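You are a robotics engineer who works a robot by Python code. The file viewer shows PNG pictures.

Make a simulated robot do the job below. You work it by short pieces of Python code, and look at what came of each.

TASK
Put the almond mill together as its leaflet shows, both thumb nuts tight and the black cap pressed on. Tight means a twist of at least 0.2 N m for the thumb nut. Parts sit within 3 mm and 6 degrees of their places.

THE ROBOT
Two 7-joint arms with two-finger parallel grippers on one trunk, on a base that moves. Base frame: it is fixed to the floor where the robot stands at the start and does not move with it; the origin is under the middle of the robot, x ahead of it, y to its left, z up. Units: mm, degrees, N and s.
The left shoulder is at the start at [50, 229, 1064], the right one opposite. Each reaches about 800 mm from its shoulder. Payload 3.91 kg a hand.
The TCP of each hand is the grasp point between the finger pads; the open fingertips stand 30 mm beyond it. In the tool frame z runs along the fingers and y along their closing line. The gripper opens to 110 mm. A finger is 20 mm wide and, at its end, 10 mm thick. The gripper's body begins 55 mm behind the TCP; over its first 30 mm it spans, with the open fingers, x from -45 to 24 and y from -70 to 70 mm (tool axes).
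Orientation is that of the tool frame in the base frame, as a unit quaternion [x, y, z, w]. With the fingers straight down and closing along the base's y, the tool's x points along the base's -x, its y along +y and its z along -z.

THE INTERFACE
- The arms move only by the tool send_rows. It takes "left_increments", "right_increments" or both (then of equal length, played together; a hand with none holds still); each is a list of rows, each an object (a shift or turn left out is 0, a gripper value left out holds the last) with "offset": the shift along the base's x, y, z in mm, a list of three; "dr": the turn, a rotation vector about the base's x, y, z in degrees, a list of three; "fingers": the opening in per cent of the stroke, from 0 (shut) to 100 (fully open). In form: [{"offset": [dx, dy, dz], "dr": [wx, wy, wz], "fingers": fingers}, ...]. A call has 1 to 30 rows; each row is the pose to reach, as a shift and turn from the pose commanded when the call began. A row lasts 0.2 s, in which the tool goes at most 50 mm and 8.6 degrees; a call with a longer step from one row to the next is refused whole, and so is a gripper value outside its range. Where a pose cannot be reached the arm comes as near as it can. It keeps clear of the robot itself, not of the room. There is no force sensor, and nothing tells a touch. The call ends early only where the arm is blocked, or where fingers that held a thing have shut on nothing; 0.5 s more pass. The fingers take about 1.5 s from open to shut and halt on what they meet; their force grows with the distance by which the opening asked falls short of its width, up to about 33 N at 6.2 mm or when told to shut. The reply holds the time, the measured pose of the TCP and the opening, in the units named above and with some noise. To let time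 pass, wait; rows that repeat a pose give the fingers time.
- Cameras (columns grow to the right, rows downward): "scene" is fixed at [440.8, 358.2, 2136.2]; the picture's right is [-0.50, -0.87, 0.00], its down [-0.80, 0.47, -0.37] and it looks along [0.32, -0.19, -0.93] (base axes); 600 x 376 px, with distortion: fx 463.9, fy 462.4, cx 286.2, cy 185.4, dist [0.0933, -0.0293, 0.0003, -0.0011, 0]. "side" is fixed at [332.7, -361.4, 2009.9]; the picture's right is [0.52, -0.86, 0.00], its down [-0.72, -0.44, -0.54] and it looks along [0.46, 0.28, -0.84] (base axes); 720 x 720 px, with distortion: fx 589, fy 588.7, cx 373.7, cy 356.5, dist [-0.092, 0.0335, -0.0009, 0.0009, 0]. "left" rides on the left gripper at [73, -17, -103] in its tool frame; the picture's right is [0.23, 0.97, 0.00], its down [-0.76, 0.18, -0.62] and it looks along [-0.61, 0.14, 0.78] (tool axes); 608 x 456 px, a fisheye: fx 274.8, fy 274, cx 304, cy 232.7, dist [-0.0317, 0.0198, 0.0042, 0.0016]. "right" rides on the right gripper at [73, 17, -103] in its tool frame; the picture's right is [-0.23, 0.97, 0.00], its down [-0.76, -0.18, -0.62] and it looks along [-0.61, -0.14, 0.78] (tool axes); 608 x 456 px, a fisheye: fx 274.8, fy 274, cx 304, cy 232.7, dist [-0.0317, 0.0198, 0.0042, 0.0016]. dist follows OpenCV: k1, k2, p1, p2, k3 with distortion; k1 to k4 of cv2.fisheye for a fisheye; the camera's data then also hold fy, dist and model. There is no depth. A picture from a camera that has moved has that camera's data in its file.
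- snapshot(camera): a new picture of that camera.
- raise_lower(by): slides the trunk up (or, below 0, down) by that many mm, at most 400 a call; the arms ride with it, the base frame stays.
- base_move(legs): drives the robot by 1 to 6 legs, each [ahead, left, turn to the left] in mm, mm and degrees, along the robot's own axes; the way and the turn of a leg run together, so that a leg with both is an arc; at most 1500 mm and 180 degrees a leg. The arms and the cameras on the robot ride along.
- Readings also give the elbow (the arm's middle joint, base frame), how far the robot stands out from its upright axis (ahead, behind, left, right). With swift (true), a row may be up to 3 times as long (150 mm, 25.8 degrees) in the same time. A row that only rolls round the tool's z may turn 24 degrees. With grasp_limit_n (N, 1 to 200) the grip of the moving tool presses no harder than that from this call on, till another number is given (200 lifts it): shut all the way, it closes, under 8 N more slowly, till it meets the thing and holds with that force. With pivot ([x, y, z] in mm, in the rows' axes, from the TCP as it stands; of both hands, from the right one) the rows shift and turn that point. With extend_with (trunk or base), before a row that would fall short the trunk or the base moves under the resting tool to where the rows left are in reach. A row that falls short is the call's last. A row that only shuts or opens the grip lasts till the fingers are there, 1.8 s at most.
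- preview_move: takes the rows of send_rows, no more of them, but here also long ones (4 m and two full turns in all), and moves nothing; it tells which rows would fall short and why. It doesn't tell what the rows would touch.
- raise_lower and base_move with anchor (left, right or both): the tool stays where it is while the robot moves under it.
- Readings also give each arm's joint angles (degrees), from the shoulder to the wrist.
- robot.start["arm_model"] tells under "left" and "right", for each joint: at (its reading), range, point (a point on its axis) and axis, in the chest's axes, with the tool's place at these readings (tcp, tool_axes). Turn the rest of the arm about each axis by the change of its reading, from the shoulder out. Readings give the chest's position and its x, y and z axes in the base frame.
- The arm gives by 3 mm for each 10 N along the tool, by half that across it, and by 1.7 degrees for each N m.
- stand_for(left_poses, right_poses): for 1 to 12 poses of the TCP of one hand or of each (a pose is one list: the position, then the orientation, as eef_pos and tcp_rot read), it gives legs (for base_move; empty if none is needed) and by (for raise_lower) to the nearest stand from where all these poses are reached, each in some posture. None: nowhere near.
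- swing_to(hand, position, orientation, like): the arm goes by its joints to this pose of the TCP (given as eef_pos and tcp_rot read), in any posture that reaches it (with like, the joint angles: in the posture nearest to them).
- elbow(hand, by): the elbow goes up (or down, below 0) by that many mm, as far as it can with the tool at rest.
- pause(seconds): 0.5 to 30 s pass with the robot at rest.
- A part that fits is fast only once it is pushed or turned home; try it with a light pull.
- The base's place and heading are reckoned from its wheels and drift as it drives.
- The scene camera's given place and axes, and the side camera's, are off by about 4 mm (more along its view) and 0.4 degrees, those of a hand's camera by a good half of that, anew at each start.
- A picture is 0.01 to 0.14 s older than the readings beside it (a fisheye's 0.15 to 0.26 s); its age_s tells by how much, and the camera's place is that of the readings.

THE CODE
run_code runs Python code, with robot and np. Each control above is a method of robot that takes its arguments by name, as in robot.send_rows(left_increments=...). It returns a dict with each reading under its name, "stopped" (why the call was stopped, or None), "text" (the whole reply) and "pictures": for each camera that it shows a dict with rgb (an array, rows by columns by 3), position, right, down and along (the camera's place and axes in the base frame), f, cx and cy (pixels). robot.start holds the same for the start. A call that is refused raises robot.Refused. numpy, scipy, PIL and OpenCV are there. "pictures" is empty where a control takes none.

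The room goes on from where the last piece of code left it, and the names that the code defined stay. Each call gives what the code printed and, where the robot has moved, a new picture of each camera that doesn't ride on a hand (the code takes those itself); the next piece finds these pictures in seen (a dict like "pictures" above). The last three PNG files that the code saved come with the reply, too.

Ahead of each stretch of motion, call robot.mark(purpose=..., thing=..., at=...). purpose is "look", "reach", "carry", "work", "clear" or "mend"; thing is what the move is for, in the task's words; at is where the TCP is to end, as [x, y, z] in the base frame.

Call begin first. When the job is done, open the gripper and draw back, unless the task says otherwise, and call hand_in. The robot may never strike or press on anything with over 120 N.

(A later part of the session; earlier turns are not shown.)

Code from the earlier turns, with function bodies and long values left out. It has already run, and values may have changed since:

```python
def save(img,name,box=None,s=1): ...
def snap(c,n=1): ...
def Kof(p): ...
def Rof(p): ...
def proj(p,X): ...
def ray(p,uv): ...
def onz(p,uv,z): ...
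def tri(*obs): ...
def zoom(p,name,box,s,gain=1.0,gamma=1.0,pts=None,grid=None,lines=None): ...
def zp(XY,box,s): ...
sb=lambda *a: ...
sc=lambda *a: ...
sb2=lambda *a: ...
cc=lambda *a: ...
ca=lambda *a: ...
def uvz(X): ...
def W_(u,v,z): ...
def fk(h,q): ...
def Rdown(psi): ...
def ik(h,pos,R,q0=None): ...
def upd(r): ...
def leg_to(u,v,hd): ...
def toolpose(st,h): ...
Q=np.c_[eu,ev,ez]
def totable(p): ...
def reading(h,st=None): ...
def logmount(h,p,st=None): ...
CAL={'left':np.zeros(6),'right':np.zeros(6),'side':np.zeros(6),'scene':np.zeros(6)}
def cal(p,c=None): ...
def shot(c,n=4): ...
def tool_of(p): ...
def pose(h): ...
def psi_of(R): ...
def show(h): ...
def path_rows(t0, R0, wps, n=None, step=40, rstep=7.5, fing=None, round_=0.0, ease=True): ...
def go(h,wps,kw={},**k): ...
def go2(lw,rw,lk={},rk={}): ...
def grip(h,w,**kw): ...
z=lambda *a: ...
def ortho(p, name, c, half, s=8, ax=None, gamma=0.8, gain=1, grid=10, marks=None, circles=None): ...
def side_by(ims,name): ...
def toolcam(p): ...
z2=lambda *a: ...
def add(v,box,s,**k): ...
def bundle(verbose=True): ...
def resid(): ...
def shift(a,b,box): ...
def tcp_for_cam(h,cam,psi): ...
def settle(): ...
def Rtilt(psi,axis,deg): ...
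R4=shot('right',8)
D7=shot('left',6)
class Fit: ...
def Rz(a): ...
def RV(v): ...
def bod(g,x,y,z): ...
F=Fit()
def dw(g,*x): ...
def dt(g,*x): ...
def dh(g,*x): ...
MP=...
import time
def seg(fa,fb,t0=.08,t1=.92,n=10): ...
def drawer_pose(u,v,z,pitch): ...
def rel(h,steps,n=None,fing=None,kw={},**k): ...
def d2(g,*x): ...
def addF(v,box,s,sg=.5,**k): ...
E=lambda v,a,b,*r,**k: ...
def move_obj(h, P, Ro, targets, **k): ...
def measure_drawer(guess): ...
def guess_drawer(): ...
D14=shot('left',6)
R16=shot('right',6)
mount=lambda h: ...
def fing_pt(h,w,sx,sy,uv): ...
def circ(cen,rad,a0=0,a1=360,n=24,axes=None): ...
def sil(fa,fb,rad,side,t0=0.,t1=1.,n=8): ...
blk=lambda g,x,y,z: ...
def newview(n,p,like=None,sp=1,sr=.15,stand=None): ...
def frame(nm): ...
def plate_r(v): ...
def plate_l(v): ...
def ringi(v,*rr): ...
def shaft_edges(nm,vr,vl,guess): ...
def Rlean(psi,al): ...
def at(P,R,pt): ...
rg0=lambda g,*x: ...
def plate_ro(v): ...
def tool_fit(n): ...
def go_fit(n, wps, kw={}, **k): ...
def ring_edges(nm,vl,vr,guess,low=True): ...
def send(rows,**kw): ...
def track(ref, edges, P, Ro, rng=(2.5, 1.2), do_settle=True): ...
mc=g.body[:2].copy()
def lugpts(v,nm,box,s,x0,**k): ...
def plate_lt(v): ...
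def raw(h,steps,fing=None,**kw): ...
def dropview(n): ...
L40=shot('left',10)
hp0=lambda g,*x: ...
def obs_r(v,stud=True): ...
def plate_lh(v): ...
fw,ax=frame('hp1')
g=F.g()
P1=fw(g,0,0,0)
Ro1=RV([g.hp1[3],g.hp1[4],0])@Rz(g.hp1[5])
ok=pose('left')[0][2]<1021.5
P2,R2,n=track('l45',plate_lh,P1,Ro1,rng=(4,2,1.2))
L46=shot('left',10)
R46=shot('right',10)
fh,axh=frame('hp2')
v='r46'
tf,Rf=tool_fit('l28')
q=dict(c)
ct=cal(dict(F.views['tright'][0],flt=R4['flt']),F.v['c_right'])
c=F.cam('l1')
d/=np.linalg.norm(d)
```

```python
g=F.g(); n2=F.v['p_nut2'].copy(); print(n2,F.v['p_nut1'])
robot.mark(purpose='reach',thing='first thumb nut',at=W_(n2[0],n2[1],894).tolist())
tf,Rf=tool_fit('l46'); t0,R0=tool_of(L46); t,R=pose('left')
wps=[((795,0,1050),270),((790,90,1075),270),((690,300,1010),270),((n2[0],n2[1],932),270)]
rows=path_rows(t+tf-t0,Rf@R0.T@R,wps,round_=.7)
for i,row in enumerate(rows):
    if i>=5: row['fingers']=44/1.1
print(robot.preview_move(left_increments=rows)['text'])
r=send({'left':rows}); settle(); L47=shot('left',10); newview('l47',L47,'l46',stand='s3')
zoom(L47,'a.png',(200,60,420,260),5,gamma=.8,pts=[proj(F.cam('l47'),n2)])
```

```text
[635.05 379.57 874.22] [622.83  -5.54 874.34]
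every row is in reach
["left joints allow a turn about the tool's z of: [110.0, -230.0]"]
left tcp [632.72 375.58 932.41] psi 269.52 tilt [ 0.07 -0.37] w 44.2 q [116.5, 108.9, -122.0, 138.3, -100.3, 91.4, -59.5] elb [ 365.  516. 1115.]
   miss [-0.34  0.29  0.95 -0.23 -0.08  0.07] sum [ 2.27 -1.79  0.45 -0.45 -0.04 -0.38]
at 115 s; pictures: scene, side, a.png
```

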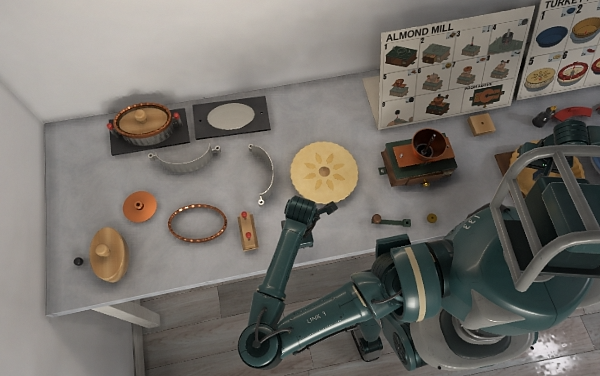

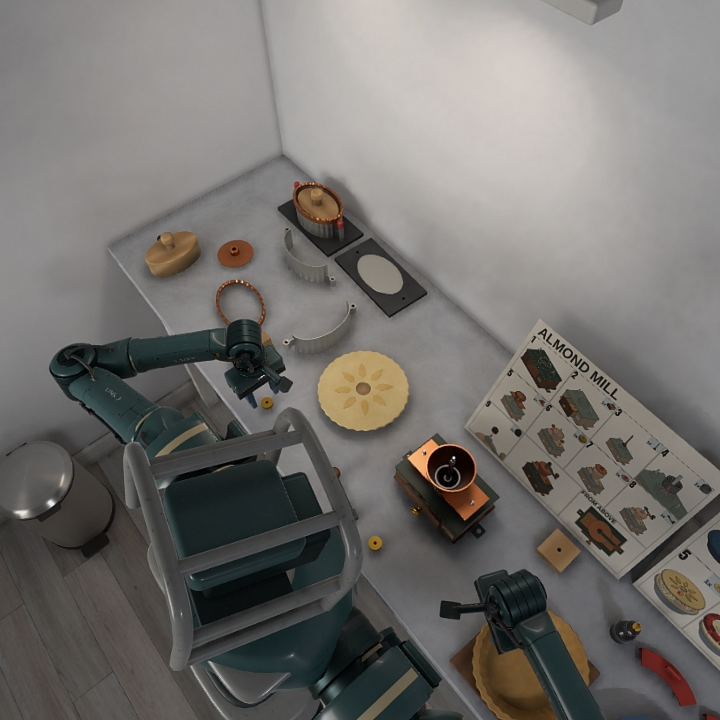

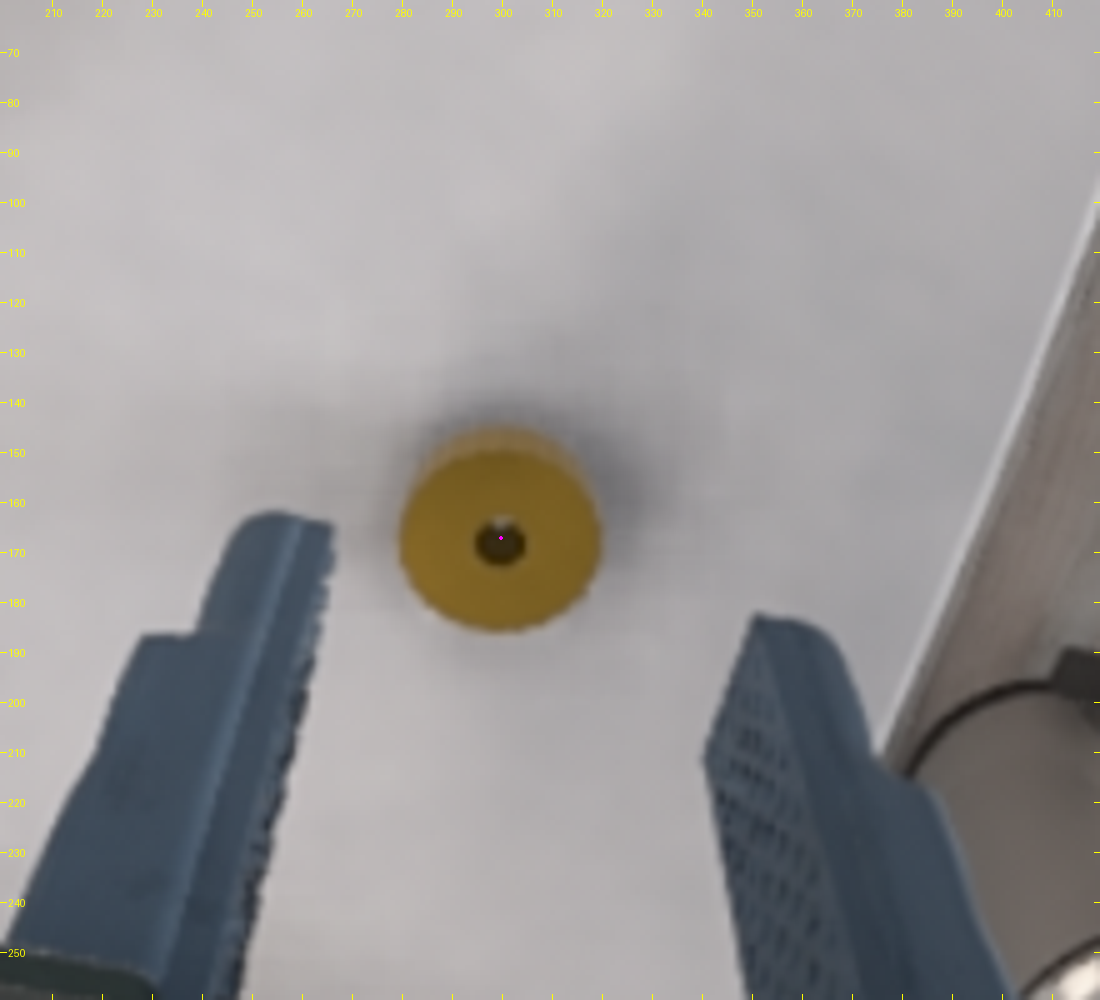

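```python
F.par(nt2=(n2[:2],1.5),Rn=(13,1),Hn=(12.5,1),rn=(3.3,.4))
nt=lambda g,z: np.r_[g.nt2,g.body[2]+z]
def nut_on_table(v,f,psi):
    F.edge(v,circ(lambda g:f(g,g.Hn),lambda g:g.Rn,psi+85,psi+290,16),.25);F.edge(v,circ(lambda g:f(g,g.Hn),lambda g:g.Rn,psi-25,psi+50,6),.4);F.edge(v,circ(lambda g:f(g,0),lambda g:g.Rn,psi-35,psi+60,8),.4);F.edge(v,circ(lambda g:f(g,g.Hn),lambda g:g.rn,psi+70,psi+310,8),.3)
nut_on_table('l47',nt,270)
fr=['nt2','Rn','Hn','rn','e_l47']
for rg in [2.5,1.2]: F.search(rg,views=['l47']); F.solve(free=fr,views=['l47'])
F.rep(' '.join(fr)); g=F.g(); print(tool_fit('l47')[0])
r=go_fit('l47',[((g.nt2[0],g.nt2[1],894.3),270)],step=14)
settle(); L48=shot('left',10); newview('l48',L48,'l47',stand='s3'); nut_on_table('l48',nt,270)
for rg in [3,1.2]: F.search(rg,views=['l48']); F.solve(free=fr+['e_l48'],views=['l47','l48'])
F.rep(' '.join(fr)); print(tool_fit('l48')[0]); F.draw('l48','a.png',(230,130,380,260),6,gamma=.8)
```

```text
cost 8.0 n 32
cost 12.1 n 38
  nt2 [635.47 380.4 ] +- [0.89 0.95]
  Rn [13.23] +- [0.11]
  Hn [9.8] +- [0.44]
  rn [3.26] +- [0.09]
  e_l47 [ 0.27 -0.25 -0.19 -0.04 -0.01 -0.  ] +- [0.84 0.84 0.99 0.14 0.14 0.15]
[632.64 377.55 932.76]
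["left joints allow a turn about the tool's z of: [110.0, -230.0]"]
left tcp [636.29 379.05 895.06] psi 269.62 tilt [-0.03  0.12] w 44.2 q [106.6, 105.9, -122.8, 135.9, -105.5, 81.7, -58.5] elb [ 371.  515. 1132.]
   miss [0.67 0.79 0.85 0.08 0.03 0.04] sum [ 2.95 -1.    1.3  -0.37 -0.   -0.34]
cost 21.7 n 74
cost 18.4 n 76
  nt2 [636.13 380.85] +- [0.69 0.75]
  Rn [13.3] +- [0.08]
  Hn [9.51] +- [0.25]
  rn [3.29] +- [0.06]
  e_l47 [-0.32 -0.11 -0.39 -0.02  0.03  0.01] +- [0.71 0.72 0.82 0.14 0.14 0.15]
[635.43 381.39 894.79]
at 117 s; pictures: scene, side, a.png
```

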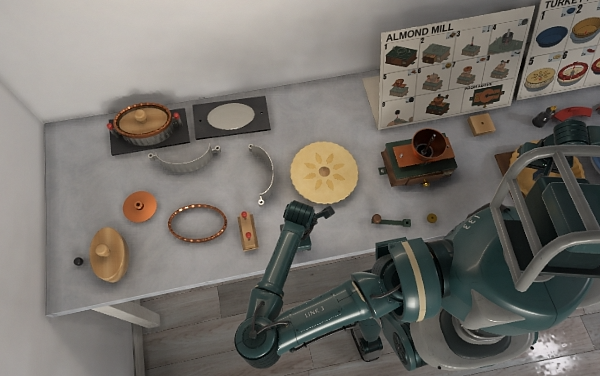

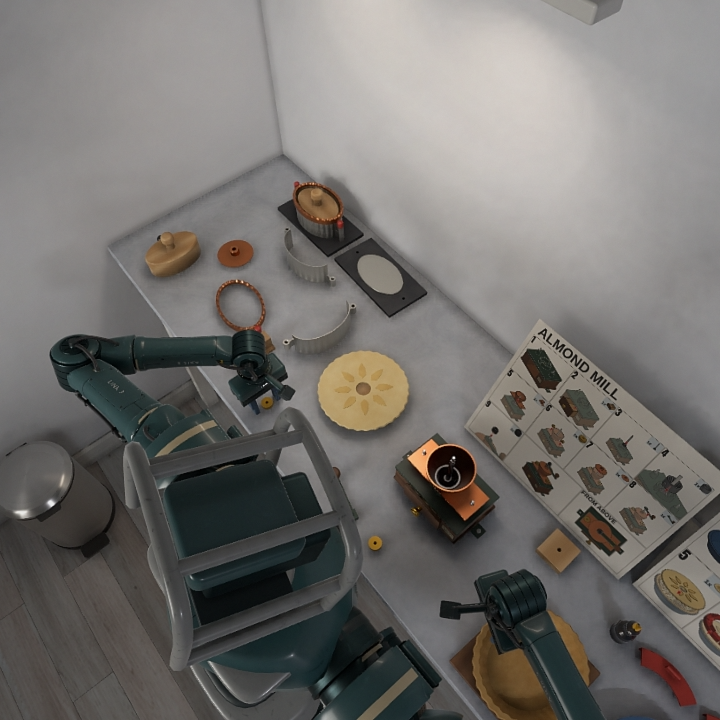

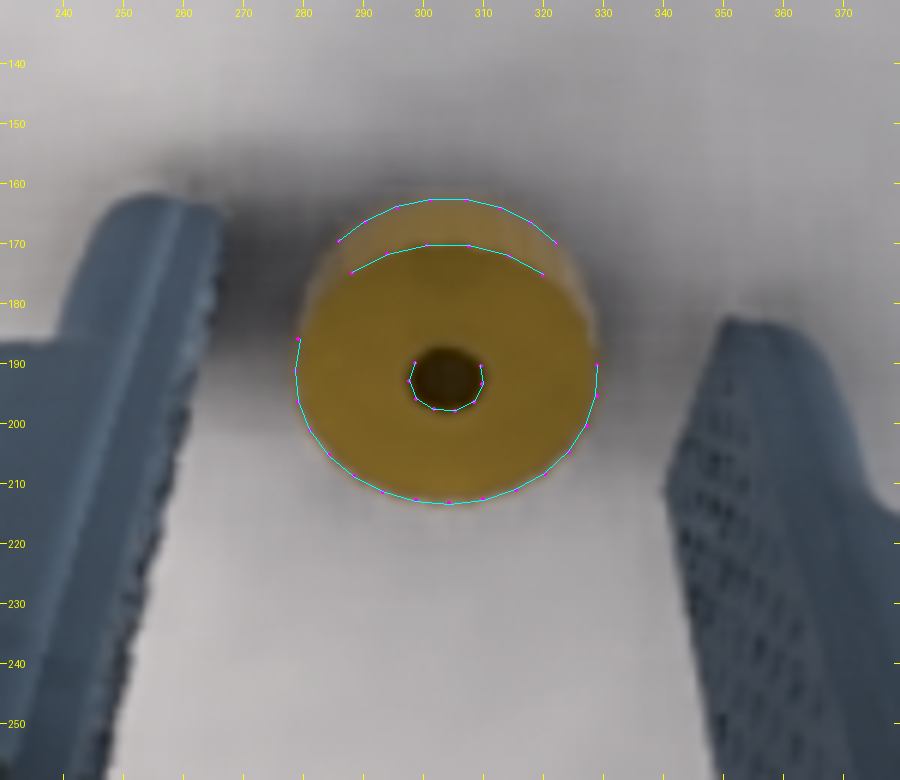

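```python
r=grip('left',0); L49=shot('left',6)
sR=MP['sR'](g); sL=MP['sL'](g); print(sR,sL)
robot.mark(purpose='carry',thing='first thumb nut',at=W_(sR[0],sR[1],985).tolist())
r=go_fit('l48',[((640,372,950),270),((700,150,1050),275),((765,-70,1098),288),((sR[0],sR[1]-2,1060),291),((sR[0],sR[1],1002),291)],round_=.55,step=38)
settle(); L50=shot('left',10); R50=shot('right',10); newview('l50',L50,'l46',stand='s3'); newview('r50',R50,'r46',stand='s3')
side_by([zoom(L50,'a.png',(170,100,440,290),4,gamma=.7),zoom(R50,'a.png',(480,110,608,260),5,gamma=.7)],'a.png')
```

```text
["left joints allow a turn about the tool's z of: [110.0, -230.0]"]
left tcp [636.46 379.17 895.12] psi 269.63 tilt [-0.01  0.09] w 24.7 q [106.6, 105.9, -122.9, 135.9, -105.5, 81.7, -58.5] elb [ 371.  515. 1132.]
   miss [ 0.11  0.03  0.1  -0.   -0.01  0.01] sum [ 3.06 -0.97  1.39 -0.37 -0.01 -0.33]
[795.16 -78.87 960.11] [794.62  53.04 960.11]
["left joints allow a turn about the tool's z of: [180.0, -190.0]"]
left tcp [ 796.04  -79.58 1000.42] psi 290.48 tilt [-0.1   0.04] w 24.7 q [108.4, 1.3, -105.7, 88.6, -70.6, 76.0, 12.3] elb [ 733.  204. 1256.]
   miss [-0.03  1.54 -1.82  0.01  0.13 -0.08] sum [ 3.02  0.57 -0.43 -0.36  0.12 -0.42]
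at 122 s; pictures: scene, side, a.png
```

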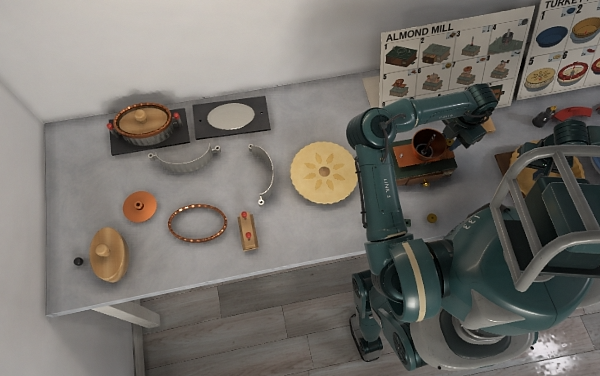

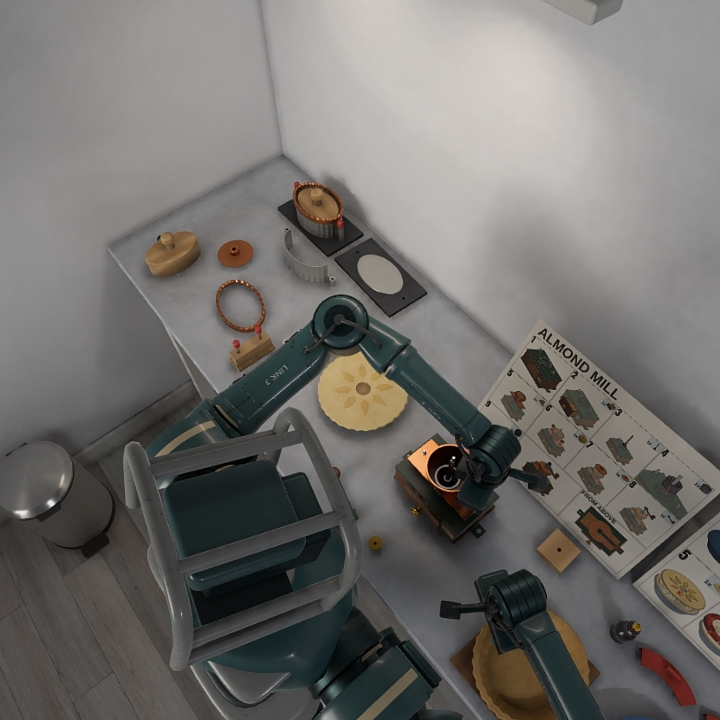

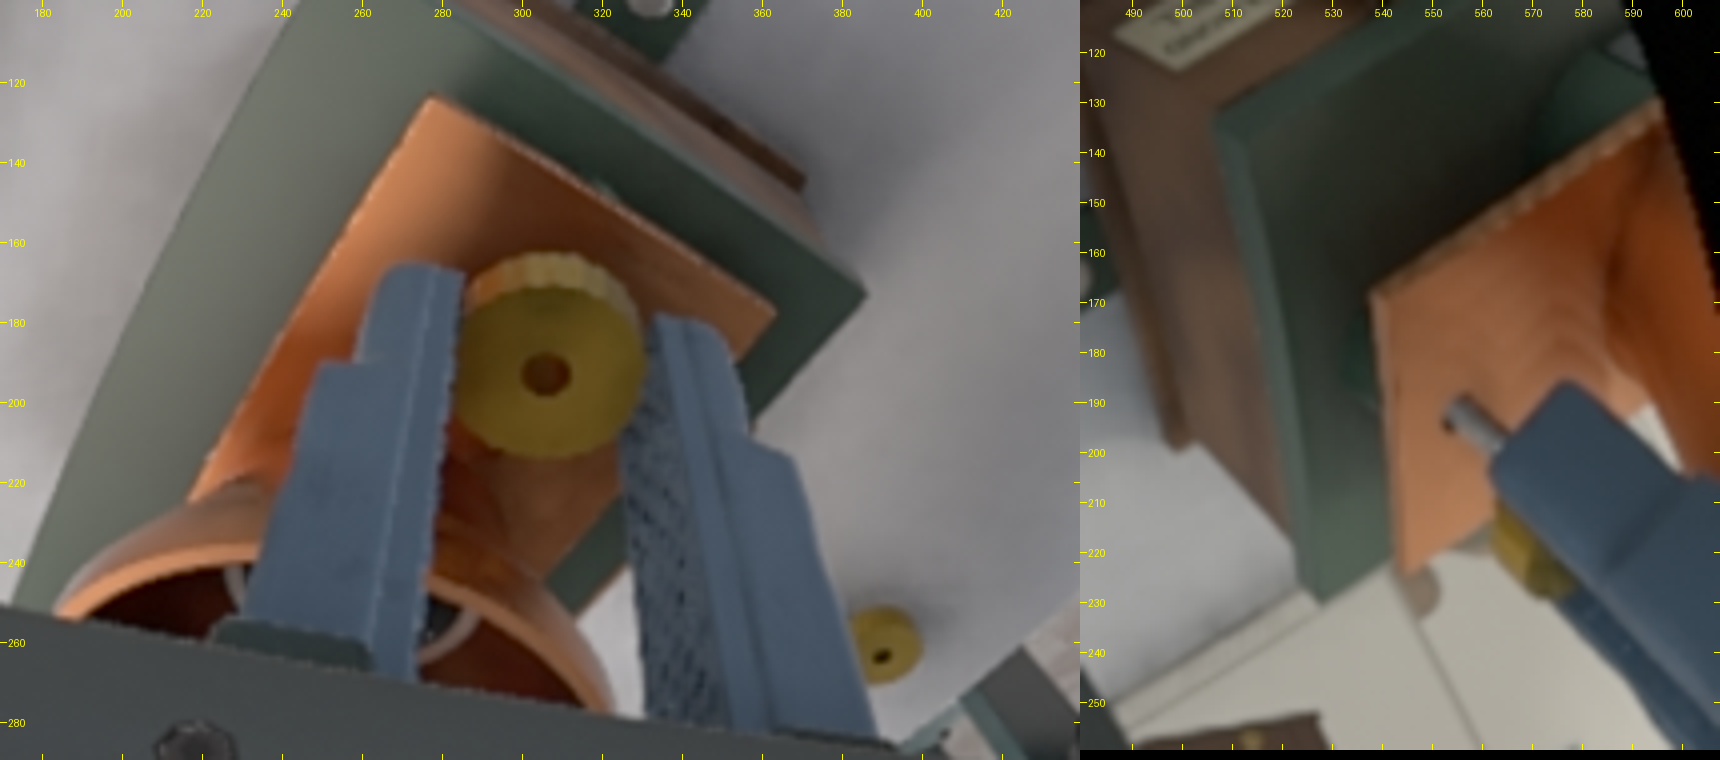

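```python
newview('r16',R16,'r7'); newview('d14',D14,'d9')
v='r16'; E(v,'FR','FL',.03,.5);E(v,'FR','BR',.03,.3);E(v,'FRu','BRu',.03,.33);E(v,'bodyFRbot','bodyFLbot',.02,.17)
addF('r16',(385,95),5,.5,crankhole=(926,164)); addF('d14',(130,50),3,.4,crankhole=(995,246),nut1=(650,120),bodyFRbot=(131,499)); addF('r16',(385,55),5,.5,nut1=(760,191))
F.par(z0=(2.5,2)); n1=lambda g,z: np.r_[g.p_nut1[:2],g.body[2]+z]
F.v['Hn'][:]=12.5; F.v['Rn'][:]=13; F.v['nt2']=F.v['p_nut2'][:2].copy()
F.extra=[lambda g:(g.p_nut1[2]-g.body[2]-g.Hn)/.2,lambda g:(g.p_nut2[2]-g.body[2]-g.Hn)/.2,lambda g:(g.p_nut2[:2]-g.nt2)/.1]
F.solve(free=['e_r16','e_d14'],views=['r16','d14'])
F.edges=[e for e in F.edges if e['view'] not in('l47','l48')]
def nut_on_table(v,f,psi):
    F.edge(v,circ(lambda g:f(g,g.Hn),lambda g:g.Rn,psi+85,psi+290,16),.25);F.edge(v,circ(lambda g:f(g,g.Hn),lambda g:g.Rn,psi-25,psi+50,6),.4);F.edge(v,circ(lambda g:f(g,g.z0),lambda g:g.Rn,psi-35,psi+60,8),.4);F.edge(v,circ(lambda g:f(g,g.Hn),lambda g:g.rn,psi+70,psi+310,8),.3)
nut_on_table('l47',nt,270); nut_on_table('l48',nt,270)
F.pt('l47',lambda g:nt(g,g.Hn),zp((500,543),(200,60),5),.5,'h'); F.pt('l48',lambda g:nt(g,g.Hn),zp((446,379),(230,130),6),.5,'h'); F.solve(free=['e_l47','e_l48'],views=['l47','l48'])
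F.edge('d14',circ(lambda g:n1(g,g.Hn),lambda g:g.Rn,0,340,18),.25)
F.edge('r16',circ(lambda g:n1(g,g.Hn),lambda g:g.Rn,25,190,10),.3);F.edge('r16',circ(lambda g:n1(g,g.z0),lambda g:g.Rn,205,370,10),.3)
def plate_n(v,psi):
    E(v,'xA0','xB0');E(v,'BR','BL',.05,.5);E(v,'FRu','BRu',.1,.9);E(v,'FR','FL',.02,.15);E(v,'xB','xC',.01,.05,4);E(v,'xA','xD',.02,.3)
addF('l50',(170,100),4,.6,xA=(431,97),xB=(777,313),FR=(868,293),nut1=(882,656)); F.solve(free=['e_l50'],views=['l50'])
plate_n('l50',291); obs_r('r50',False); v='r50'; E(v,'xA0','xB0');E(v,'xB0','xC0',.02,.4)
tf,Rf=tool_fit('l50'); F.par(nh=(tf+Rf@[1,0,33.2],3)); nh=lambda g,z: g.nh+[0,0,z]
F.pt('l50',lambda g:nh(g,g.Hn),zp((546,374),(170,100),4),.5,'h'); F.solve(free=['nh'],views=['l50'])
def nut_in_hand(v,f,psi):
    F.edge(v,circ(lambda g:f(g,g.Hn),lambda g:g.Rn,psi+85,psi+255,14),.25);F.edge(v,circ(lambda g:f(g,g.z0),lambda g:g.Rn,psi-35,psi+60,8),.4);F.edge(v,circ(lambda g:f(g,g.Hn),lambda g:g.rn,psi,psi+330,10),.3)
nut_in_hand('l50',nh,291); F.edge('r50',circ(lambda g:nh(g,g.z0),lambda g:g.Rn,255,305,5),.3); F.edge('r50',circ(lambda g:nh(g,g.Hn),lambda g:g.Rn,315,350,4),.4)
for sd in(-1,1): F.edge('r50',sil(MP['sR0'],MP['sR'],lambda g:g.rs,sd,.4,.65,4),.35)
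vv=['r16','d14','l47','l48','l50','r50']; t0=time.time()
for rg in [2,1.2]: F.search(rg,views=vv); F.solve()
print(time.time()-t0); F.rep('c_left c_right body s3 sv hs hp2 Rn Hn z0 rn nh e_l48 e_l50 e_r50'); g=F.g(); tf,Rf=tool_fit('l50'); t8,R8=tool_fit('l48')
print('nut - stud',g.nh-MP['sR'](g),'in tool',Rf.T@(g.nh-tf),'at pick',R8.T@(nt(g,0)-t8))
side_by([F.draw('l50','a.png',(170,70,440,290),3.5,gamma=.7),F.draw('r50','a.png',(480,110,608,260),5,gamma=.7)],'a.png')
side_by([F.draw('r16','b.png',(505,65,560,120),10),F.draw('d14','b.png',(310,55,380,125),8)],'b.png')
```

```text
cost 3.4 n 14
cost 7.1 n 8
cost 8.8 n 12
cost 5.0 n 14
cost 1072.0 n 3675
cost 1060.1 n 3688
70.33489060401917
  c_left [-0.73  0.02  3.24 -0.11  0.03 -0.05] +- [0.3  0.33 0.48 0.06 0.05 0.05]
  c_right [ 2.6  -0.91  1.38 -0.05 -0.35 -0.02] +- [0.32 0.4  0.5  0.06 0.06 0.05]
  body [794.99 -12.63 861.47   0.21] +- [0.27 0.26 0.53 0.06]
  s3 [2.53 3.65 0.47] +- [0.43 0.43 0.06]
  sv [66.22] +- [0.13]
  hs [33.99] +- [0.42]
  hp2 [795.01 -13.24 944.68  -0.05   0.2    0.48] +- [0.32 0.3  0.53 0.16 0.14 0.15]
  Rn [12.97] +- [0.05]
  Hn [12.53] +- [0.37]
  z0 [3.61] +- [0.38]
  rn [3.2] +- [0.04]
  nh [798.1  -78.8  967.97] +- [0.32 0.32 0.63]
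  e_l48 [ 0.81 -0.12  0.77  0.02 -0.03  0.  ] +- [0.63 0.53 0.6  0.14 0.14 0.15]
  e_l50 [ 1.38 -0.16  1.12 -0.05 -0.02  0.02] +- [0.5  0.45 0.35 0.11 0.11 0.11]
  e_r50 [ 0.22  0.67 -0.1  -0.02  0.04 -0.01] +- [0.67 0.59 0.62 0.12 0.12 0.12]
nut - stud [2.87 0.04 8.11] in tool [ 3.01 -0.12 31.89] at pick [ 2.37 -1.12 33.07]
at 122 s; pictures: a.png, b.png
```

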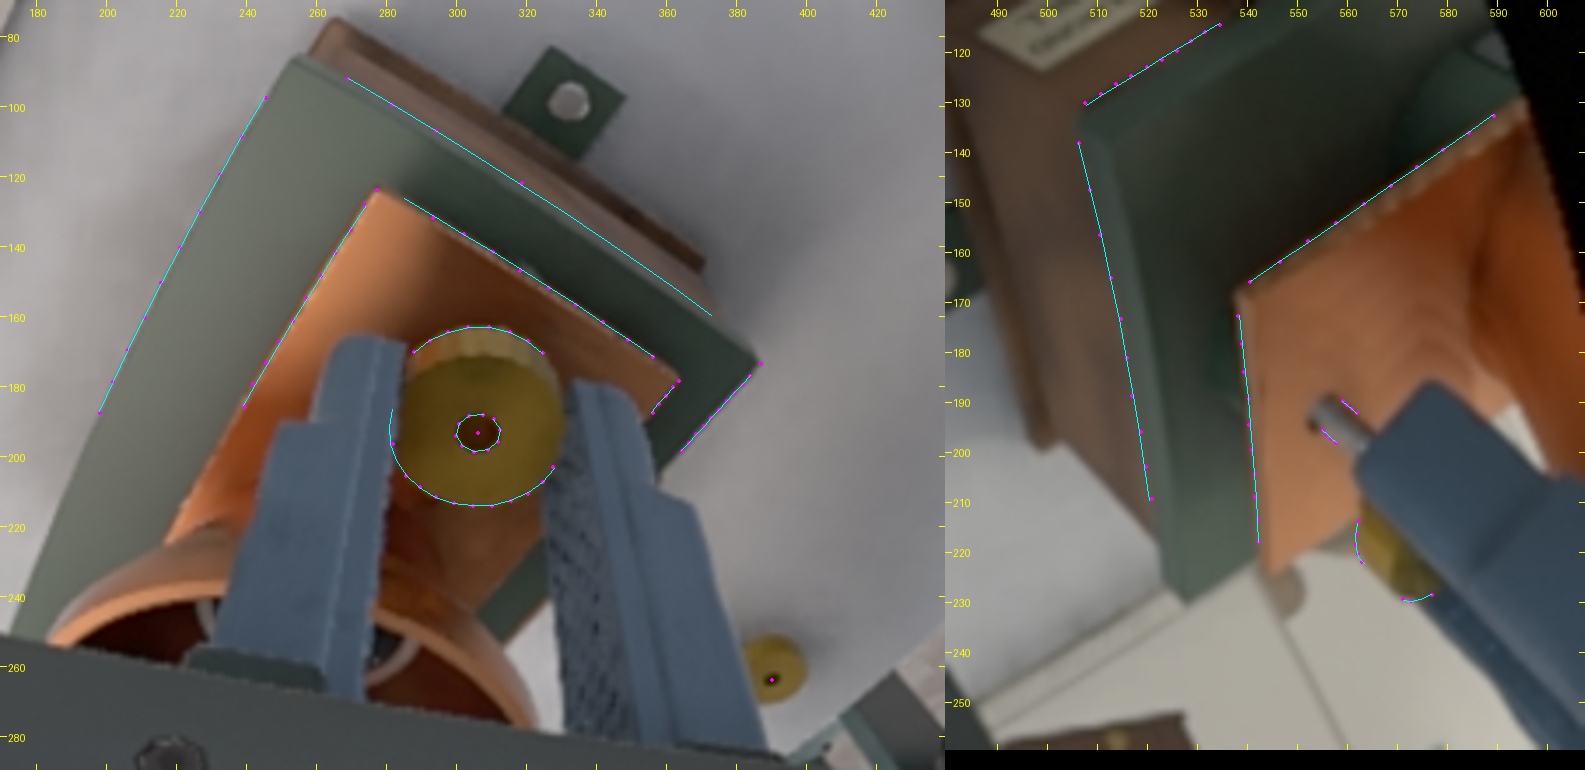

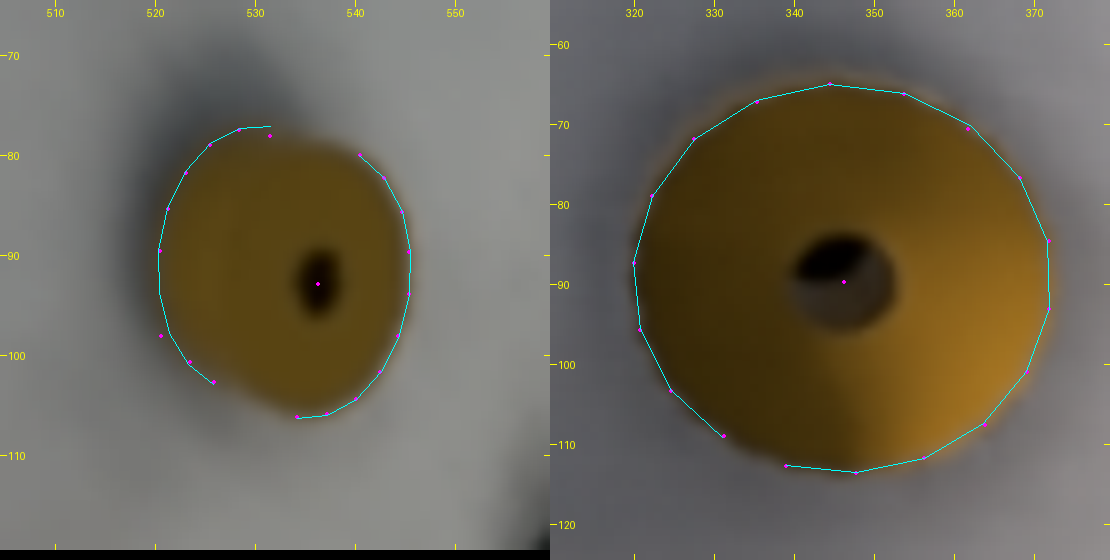

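```python
for h in CAL: CAL[h]=F.v['c_'+h].copy()
sR=MP['sR'](g); sL=MP['sL'](g); mc=g.body[:2].copy()
P1=tf+Rf@[2.8,-.1,32.3]; Ro1=np.eye(3)
r=move_obj('left',P1,Ro1,[(sR+[0,0,2.5],Ro1)],n=3)
pn=lambda v: plate_n(v,291)
P2,R2,n=track('l50',pn,P1,Ro1,rng=(3,1.5,1.2)); print(P2-sR)
```

```text
["left joints allow a turn about the tool's z of: [180.0, -180.0]"]
left tcp [792.   -80.33 996.56] psi 290.53 tilt [-0.09 -0.  ] w 24.7 q [108.1, 1.1, -106.0, 89.1, -71.1, 75.5, 12.9] elb [ 736.  203. 1254.]
   miss [-1.09 -0.68  1.03 -0.05 -0.02  0.05] sum [ 1.94 -0.11  0.6  -0.4   0.09 -0.37]
cost 46.8 n 52
cost 22.7 n 51
cost 16.1 n 51
l103 part at [795.34 -79.55 962.81] rot [-0.02 -0.1   0.03] e [ 0.78 -0.99  1.3  -0.09  0.05  0.07]
[ 0.11 -0.71  2.94]
at 124 s; pictures: scene, side
```

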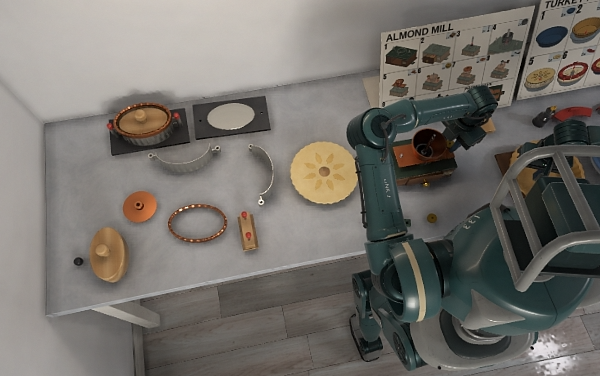

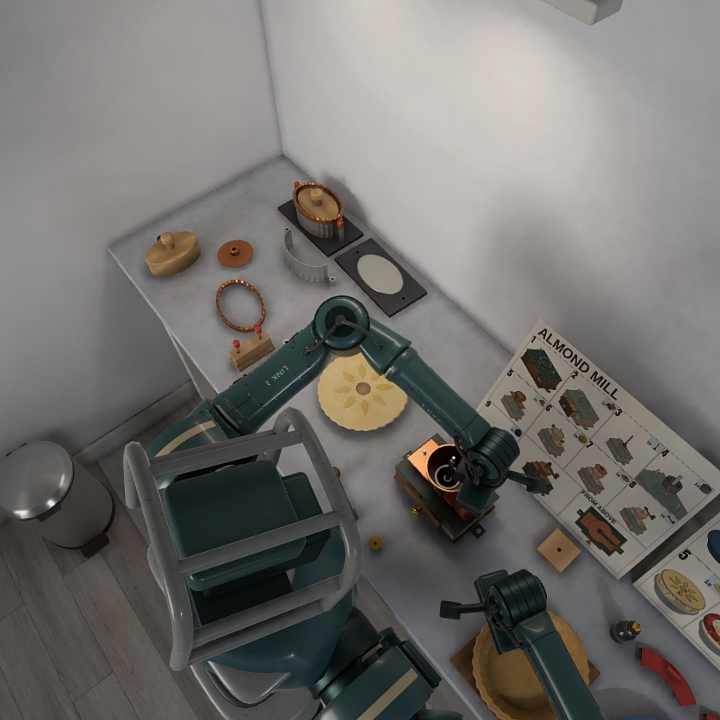

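```python
r=raw('left',[(-.1,.75,-1),(-.1,.75,-3),(-.1,.75,-6)])
P2,R2,n=track('l50',pn,P1,Ro1,rng=(3,1.5,1.2)); print(P2-sR,'slip',shift(L50,F.views[n][0],(294,180,320,205)))
side_by([F.draw(n,'a.png',(170,70,440,290),3.5,gamma=.7),zoom(shot('right'),'a.png',(520,150,608,250),7.7,gamma=.7)],'a.png')
```

```text
["left joints allow a turn about the tool's z of: [180.0, -180.0]"]
left tcp [792.7  -79.88 989.59] psi 290.50 tilt [-0.08 -0.06] w 24.7 q [107.5, 1.1, -106.5, 89.2, -71.6, 74.9, 13.1] elb [ 735.  206. 1252.]
   miss [ 0.63 -0.38 -1.09 -0.07 -0.02 -0.01] sum [ 2.56 -0.5  -0.49 -0.47  0.07 -0.38]
cost 64.4 n 51
cost 21.1 n 52
cost 18.0 n 55
l104 part at [795.38 -79.18 956.21] rot [-0.09 -0.09 -0.01] e [ 1.03 -0.63  1.25 -0.04  0.05  0.04]
[ 0.15 -0.34 -3.66] slip [-0.09  0.25]
at 125 s; pictures: scene, side, a.png
```

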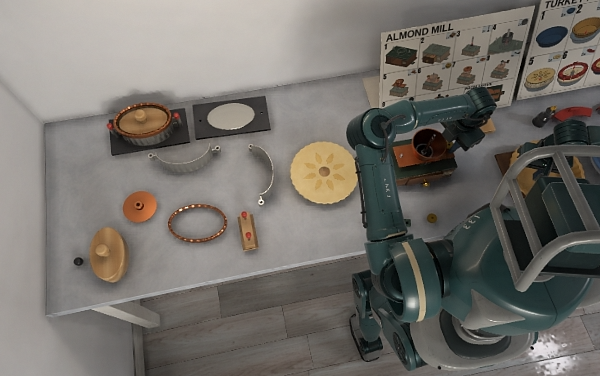

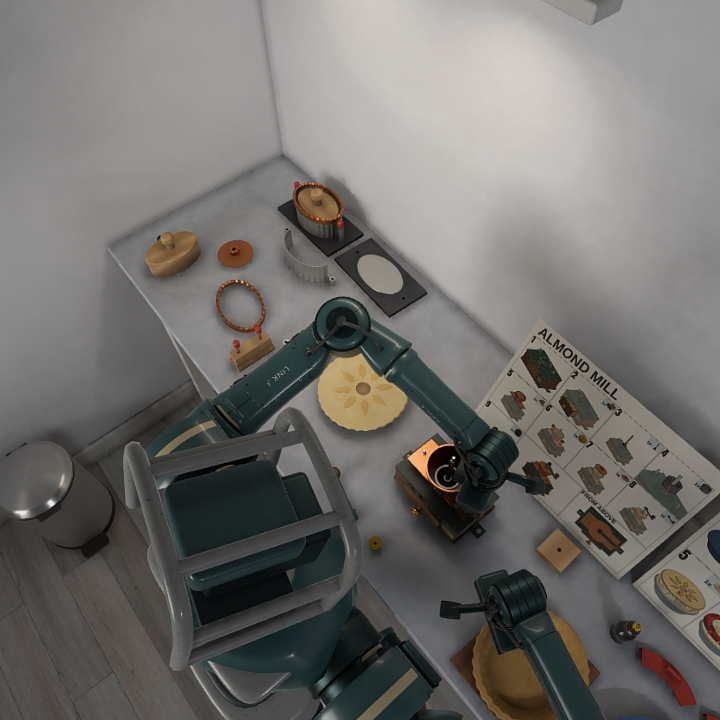

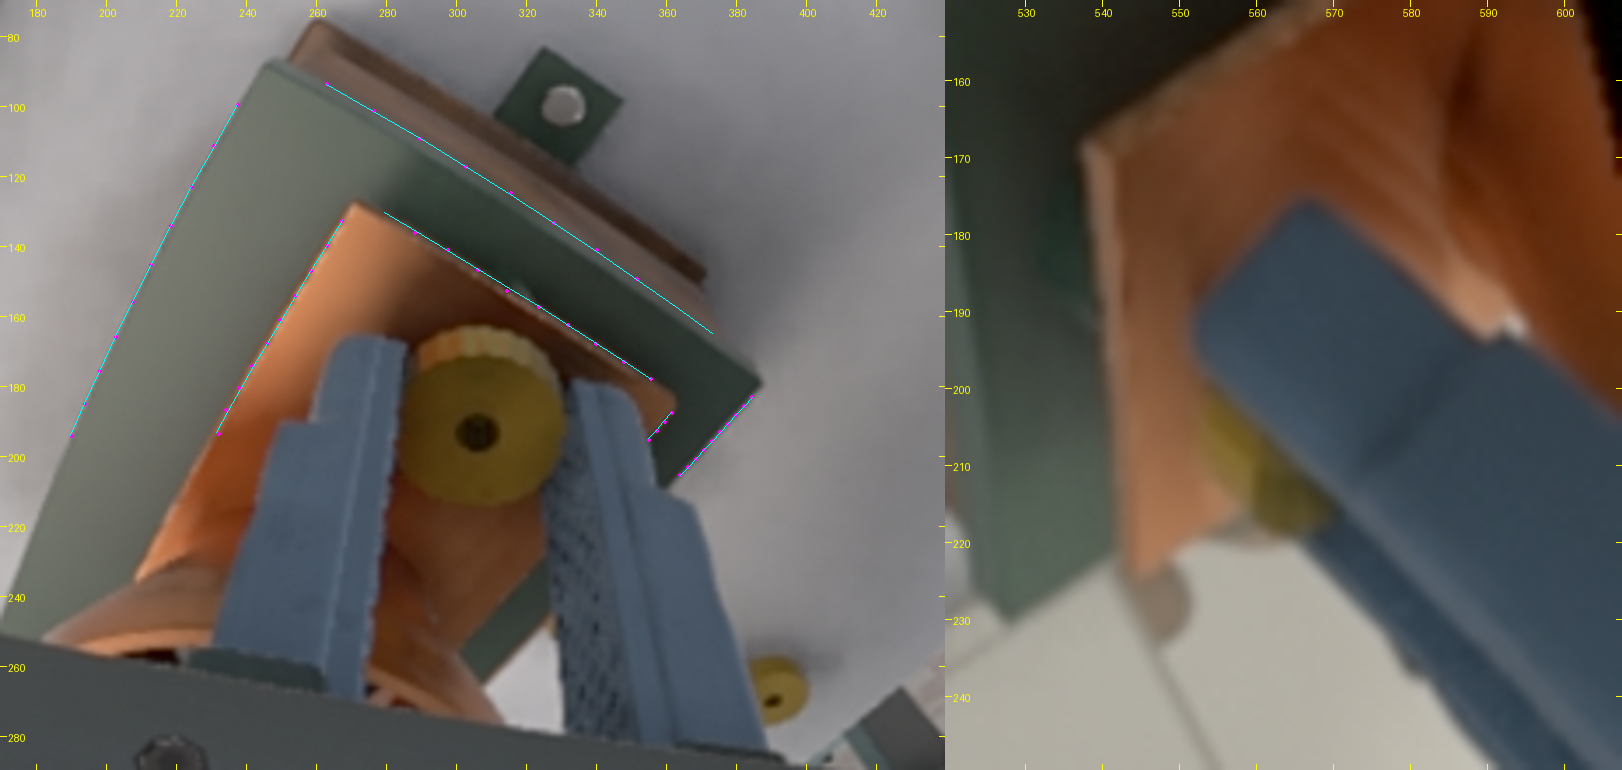

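```python
r=raw('left',[(-.1,.3,-2),(-.1,.3,-4.5)])
P2,R2,n=track('l50',pn,P1,Ro1,rng=(3,1.5,1.2)); print(P2-sR,'slip',shift(L50,F.views[n][0],(294,180,320,205)))
```

```text
["left joints allow a turn about the tool's z of: [180.0, -180.0]"]
left tcp [791.75 -80.71 987.97] psi 290.40 tilt [-0.03 -0.05] w 24.6 q [107.2, 1.0, -106.6, 89.3, -71.8, 74.7, 13.1] elb [ 735.  204. 1250.]
   miss [-0.78 -1.04  2.72  0.04 -0.04 -0.1 ] sum [ 1.78 -1.54  2.23 -0.43  0.03 -0.48]
cost 89.1 n 57
cost 25.3 n 53
cost 22.7 n 53
l105 part at [794.98 -80.73 954.18] rot [-0.2  -0.08 -0.05] e [ 0.91 -1.14  1.   -0.17 -0.03  0.02]
[-0.25 -1.88 -5.69] slip [-0.07  0.23]
at 126 s; pictures: scene, side
```

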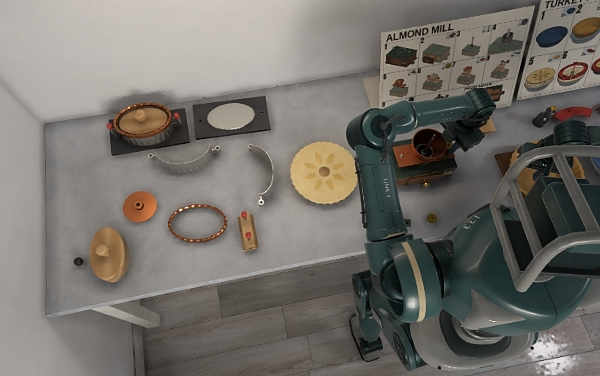

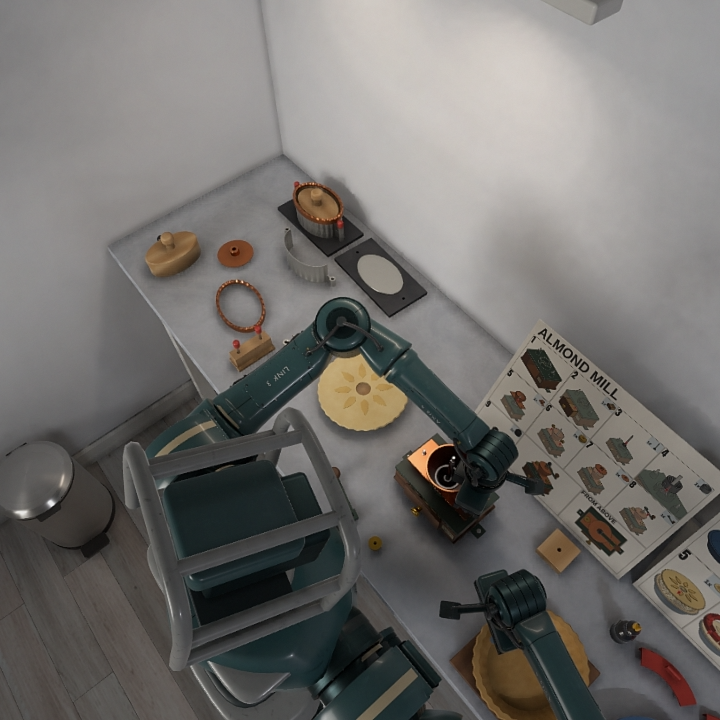

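```python
R51=shot('right',10); L51=shot('left',10)
side_by([F.draw(n,'a.png',(170,70,440,290),3.5,gamma=.7),zoom(R51,'a.png',(520,150,608,250),7.7,gamma=.7)],'a.png')
side_by([zoom(F.views[k][0],'b.png',(275,155,340,220),8,gamma=.55) for k in ['l103','l104','l105']],'b.png')
for box in [(250,115,290,150),(305,80,355,125),(360,165,400,210)]: print(shift(F.views['l104'][0],F.views['l105'][0],box))
```

```text
[-0.45  0.1 ]
[-0.19 -0.16]
[0.41 0.79]
at 126 s; pictures: a.png, b.png
```

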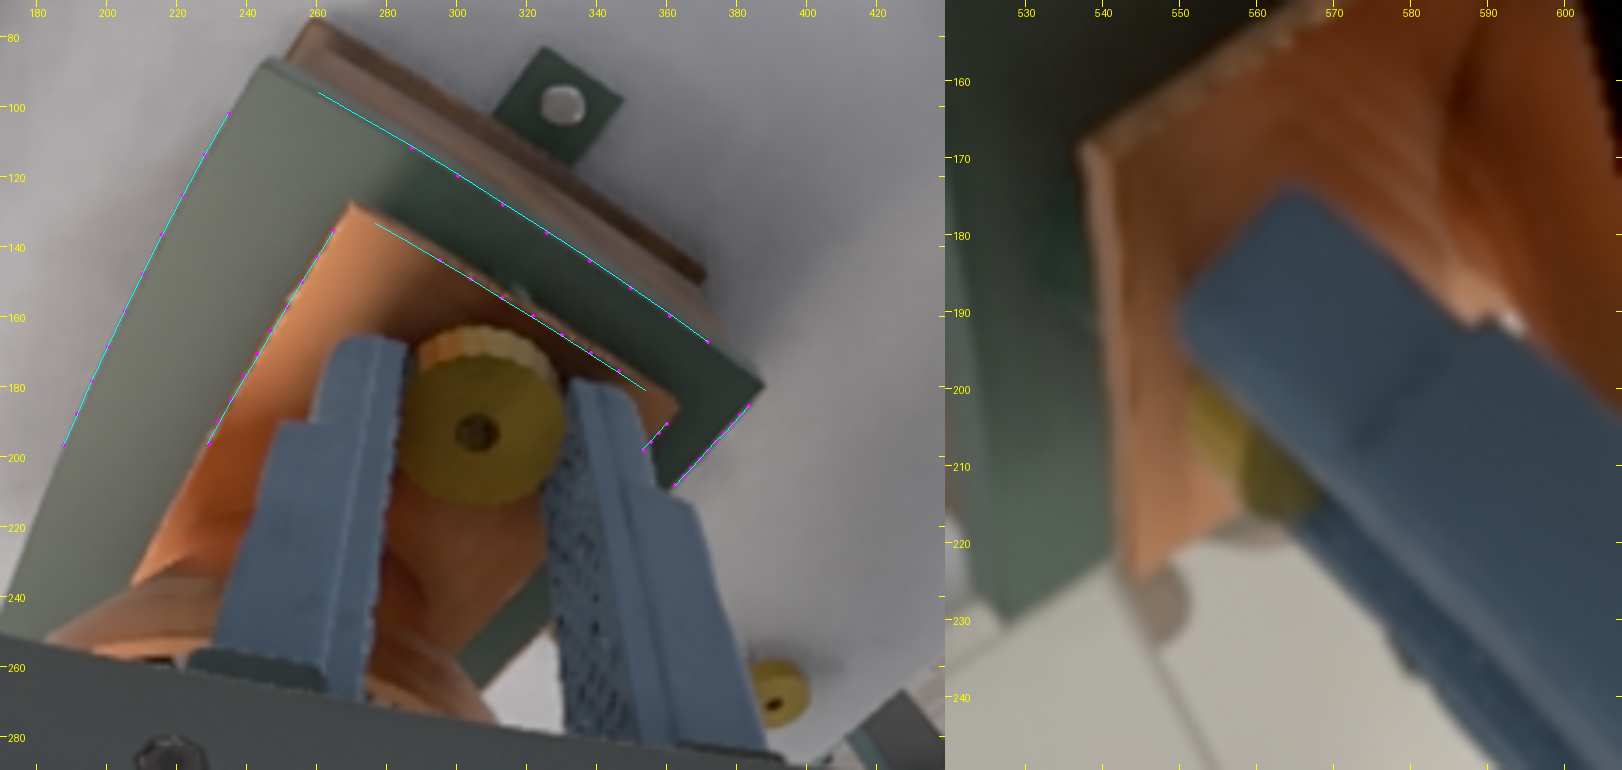

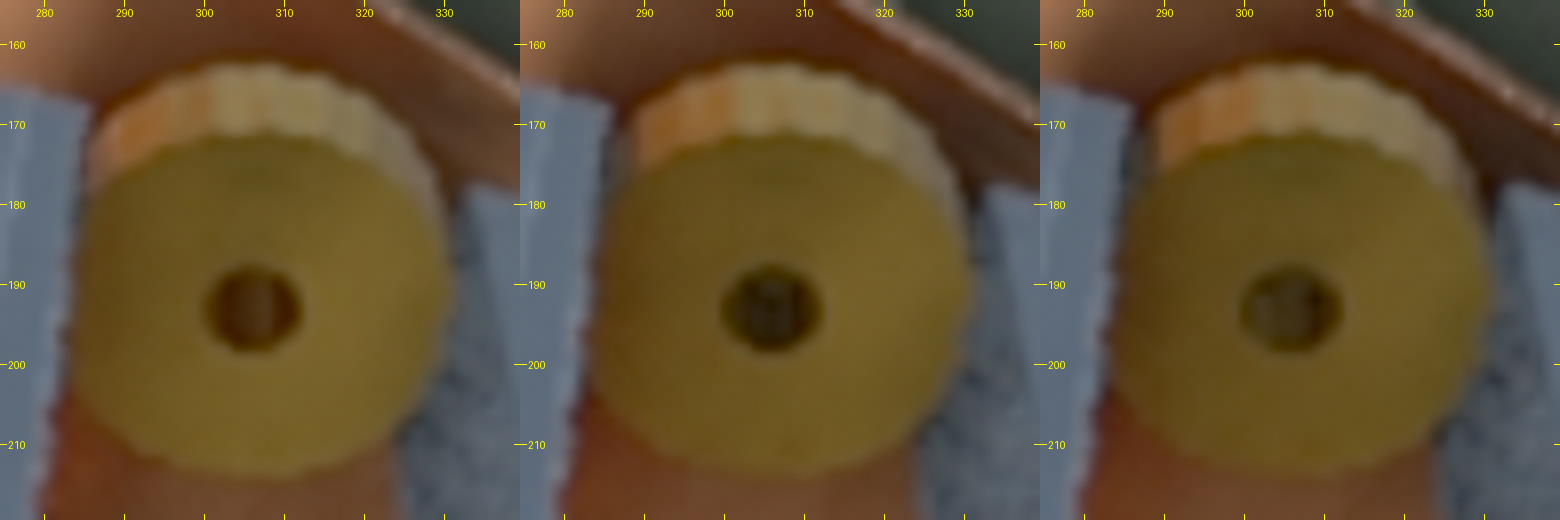

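```python
dropview('l105')
def turn_rows(h,P,ang,dz=0,step=8,fing=None,shift_=(0,0,0),n=None):
    t,R=pose(h); n=n or int(np.ceil(abs(ang)/step)); rows=[]
    for i in range(1,n+1):
        f=i/n; off=(Rz(ang*f)-np.eye(3))@(t-P)+np.array([0,0,dz*f])+np.array(shift_)*f
        row={'offset':(Q@off).tolist(),'dr':[0,0,ang*f]}
        if fing is not None: row['fingers']=fing/1.1
        rows.append(row)
    return rows
robot.mark(purpose='work',thing='first thumb nut',at=W_(sR[0],sR[1],982).tolist())
t,R=pose('left'); r=send({'left':turn_rows('left',t+R@[2.8,0,32],-42)})
settle(); show('left'); L52=shot('left',8); R52=shot('right',8)
side_by([zoom(L52,'a.png',(170,70,440,290),3.5,gamma=.7),zoom(R52,'a.png',(520,150,608,250),7.7,gamma=.7)],'a.png'); print(shift(L51,L52,(294,180,320,205)))
```

```text
["left joints allow a turn about the tool's z of: [140.0, -230.0]"]
left tcp [794.05 -81.16 986.58] psi 248.58 tilt [-0.28  0.03] w 24.6 q [104.7, 1.6, -104.1, 88.7, -74.4, 77.3, -28.4] elb [ 741.  208. 1237.]
   miss [ 0.19 -0.33 -1.42  0.01  0.17  0.17] sum [ 1.97 -1.87  0.81 -0.42  0.2  -0.32]
left tcp [794.   -81.13 986.57] psi 248.52 tilt [-0.28  0.02] w 24.6 q [104.7, 1.6, -104.1, 88.7, -74.4, 77.3, -28.5] elb [ 741.  208. 1237.]
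Traceback (most recent call last):
  File "code77", line 14, in <module>
    side_by([zoom(L52,'a.png',(170,70,440,290),3.5,gamma=.7),zoom(R52,'a.png',(520,150,608,250),7.7,gamma=.7)],'a.png'); print(shift(L51,L52,(294,180,320,205)))
                                                                                                                               ~~~~~^^^^^^^^^^^^^^^^^^^^^^^^^^^
  File "code18", line 7, in shift
    return cv2.findTransformECC(A,Bb,np.eye(2,3,dtype=np.float32),cv2.MOTION_TRANSLATION,(3,100,1e-6),None,3)[1][:,2]
           ~~~~~~~~~~~~~~~~~~~~^^^^^^^^^^^^^^^^^^^^^^^^^^^^^^^^^^^^^^^^^^^^^^^^^^^^^^^^^^^^^^^^^^^^^^^^^^^^^^
cv2.error: OpenCV(4.12.0) /io/opencv/modules/video/src/ecc.cpp:589: error: (-7:Iterations do not converge) The algorithm stopped before its convergence. The correlation is going to be minimized. Images may be uncorrelated or non-overlapped in function 'findTransformECC'
at 128 s; pictures: scene, side, a.png
```

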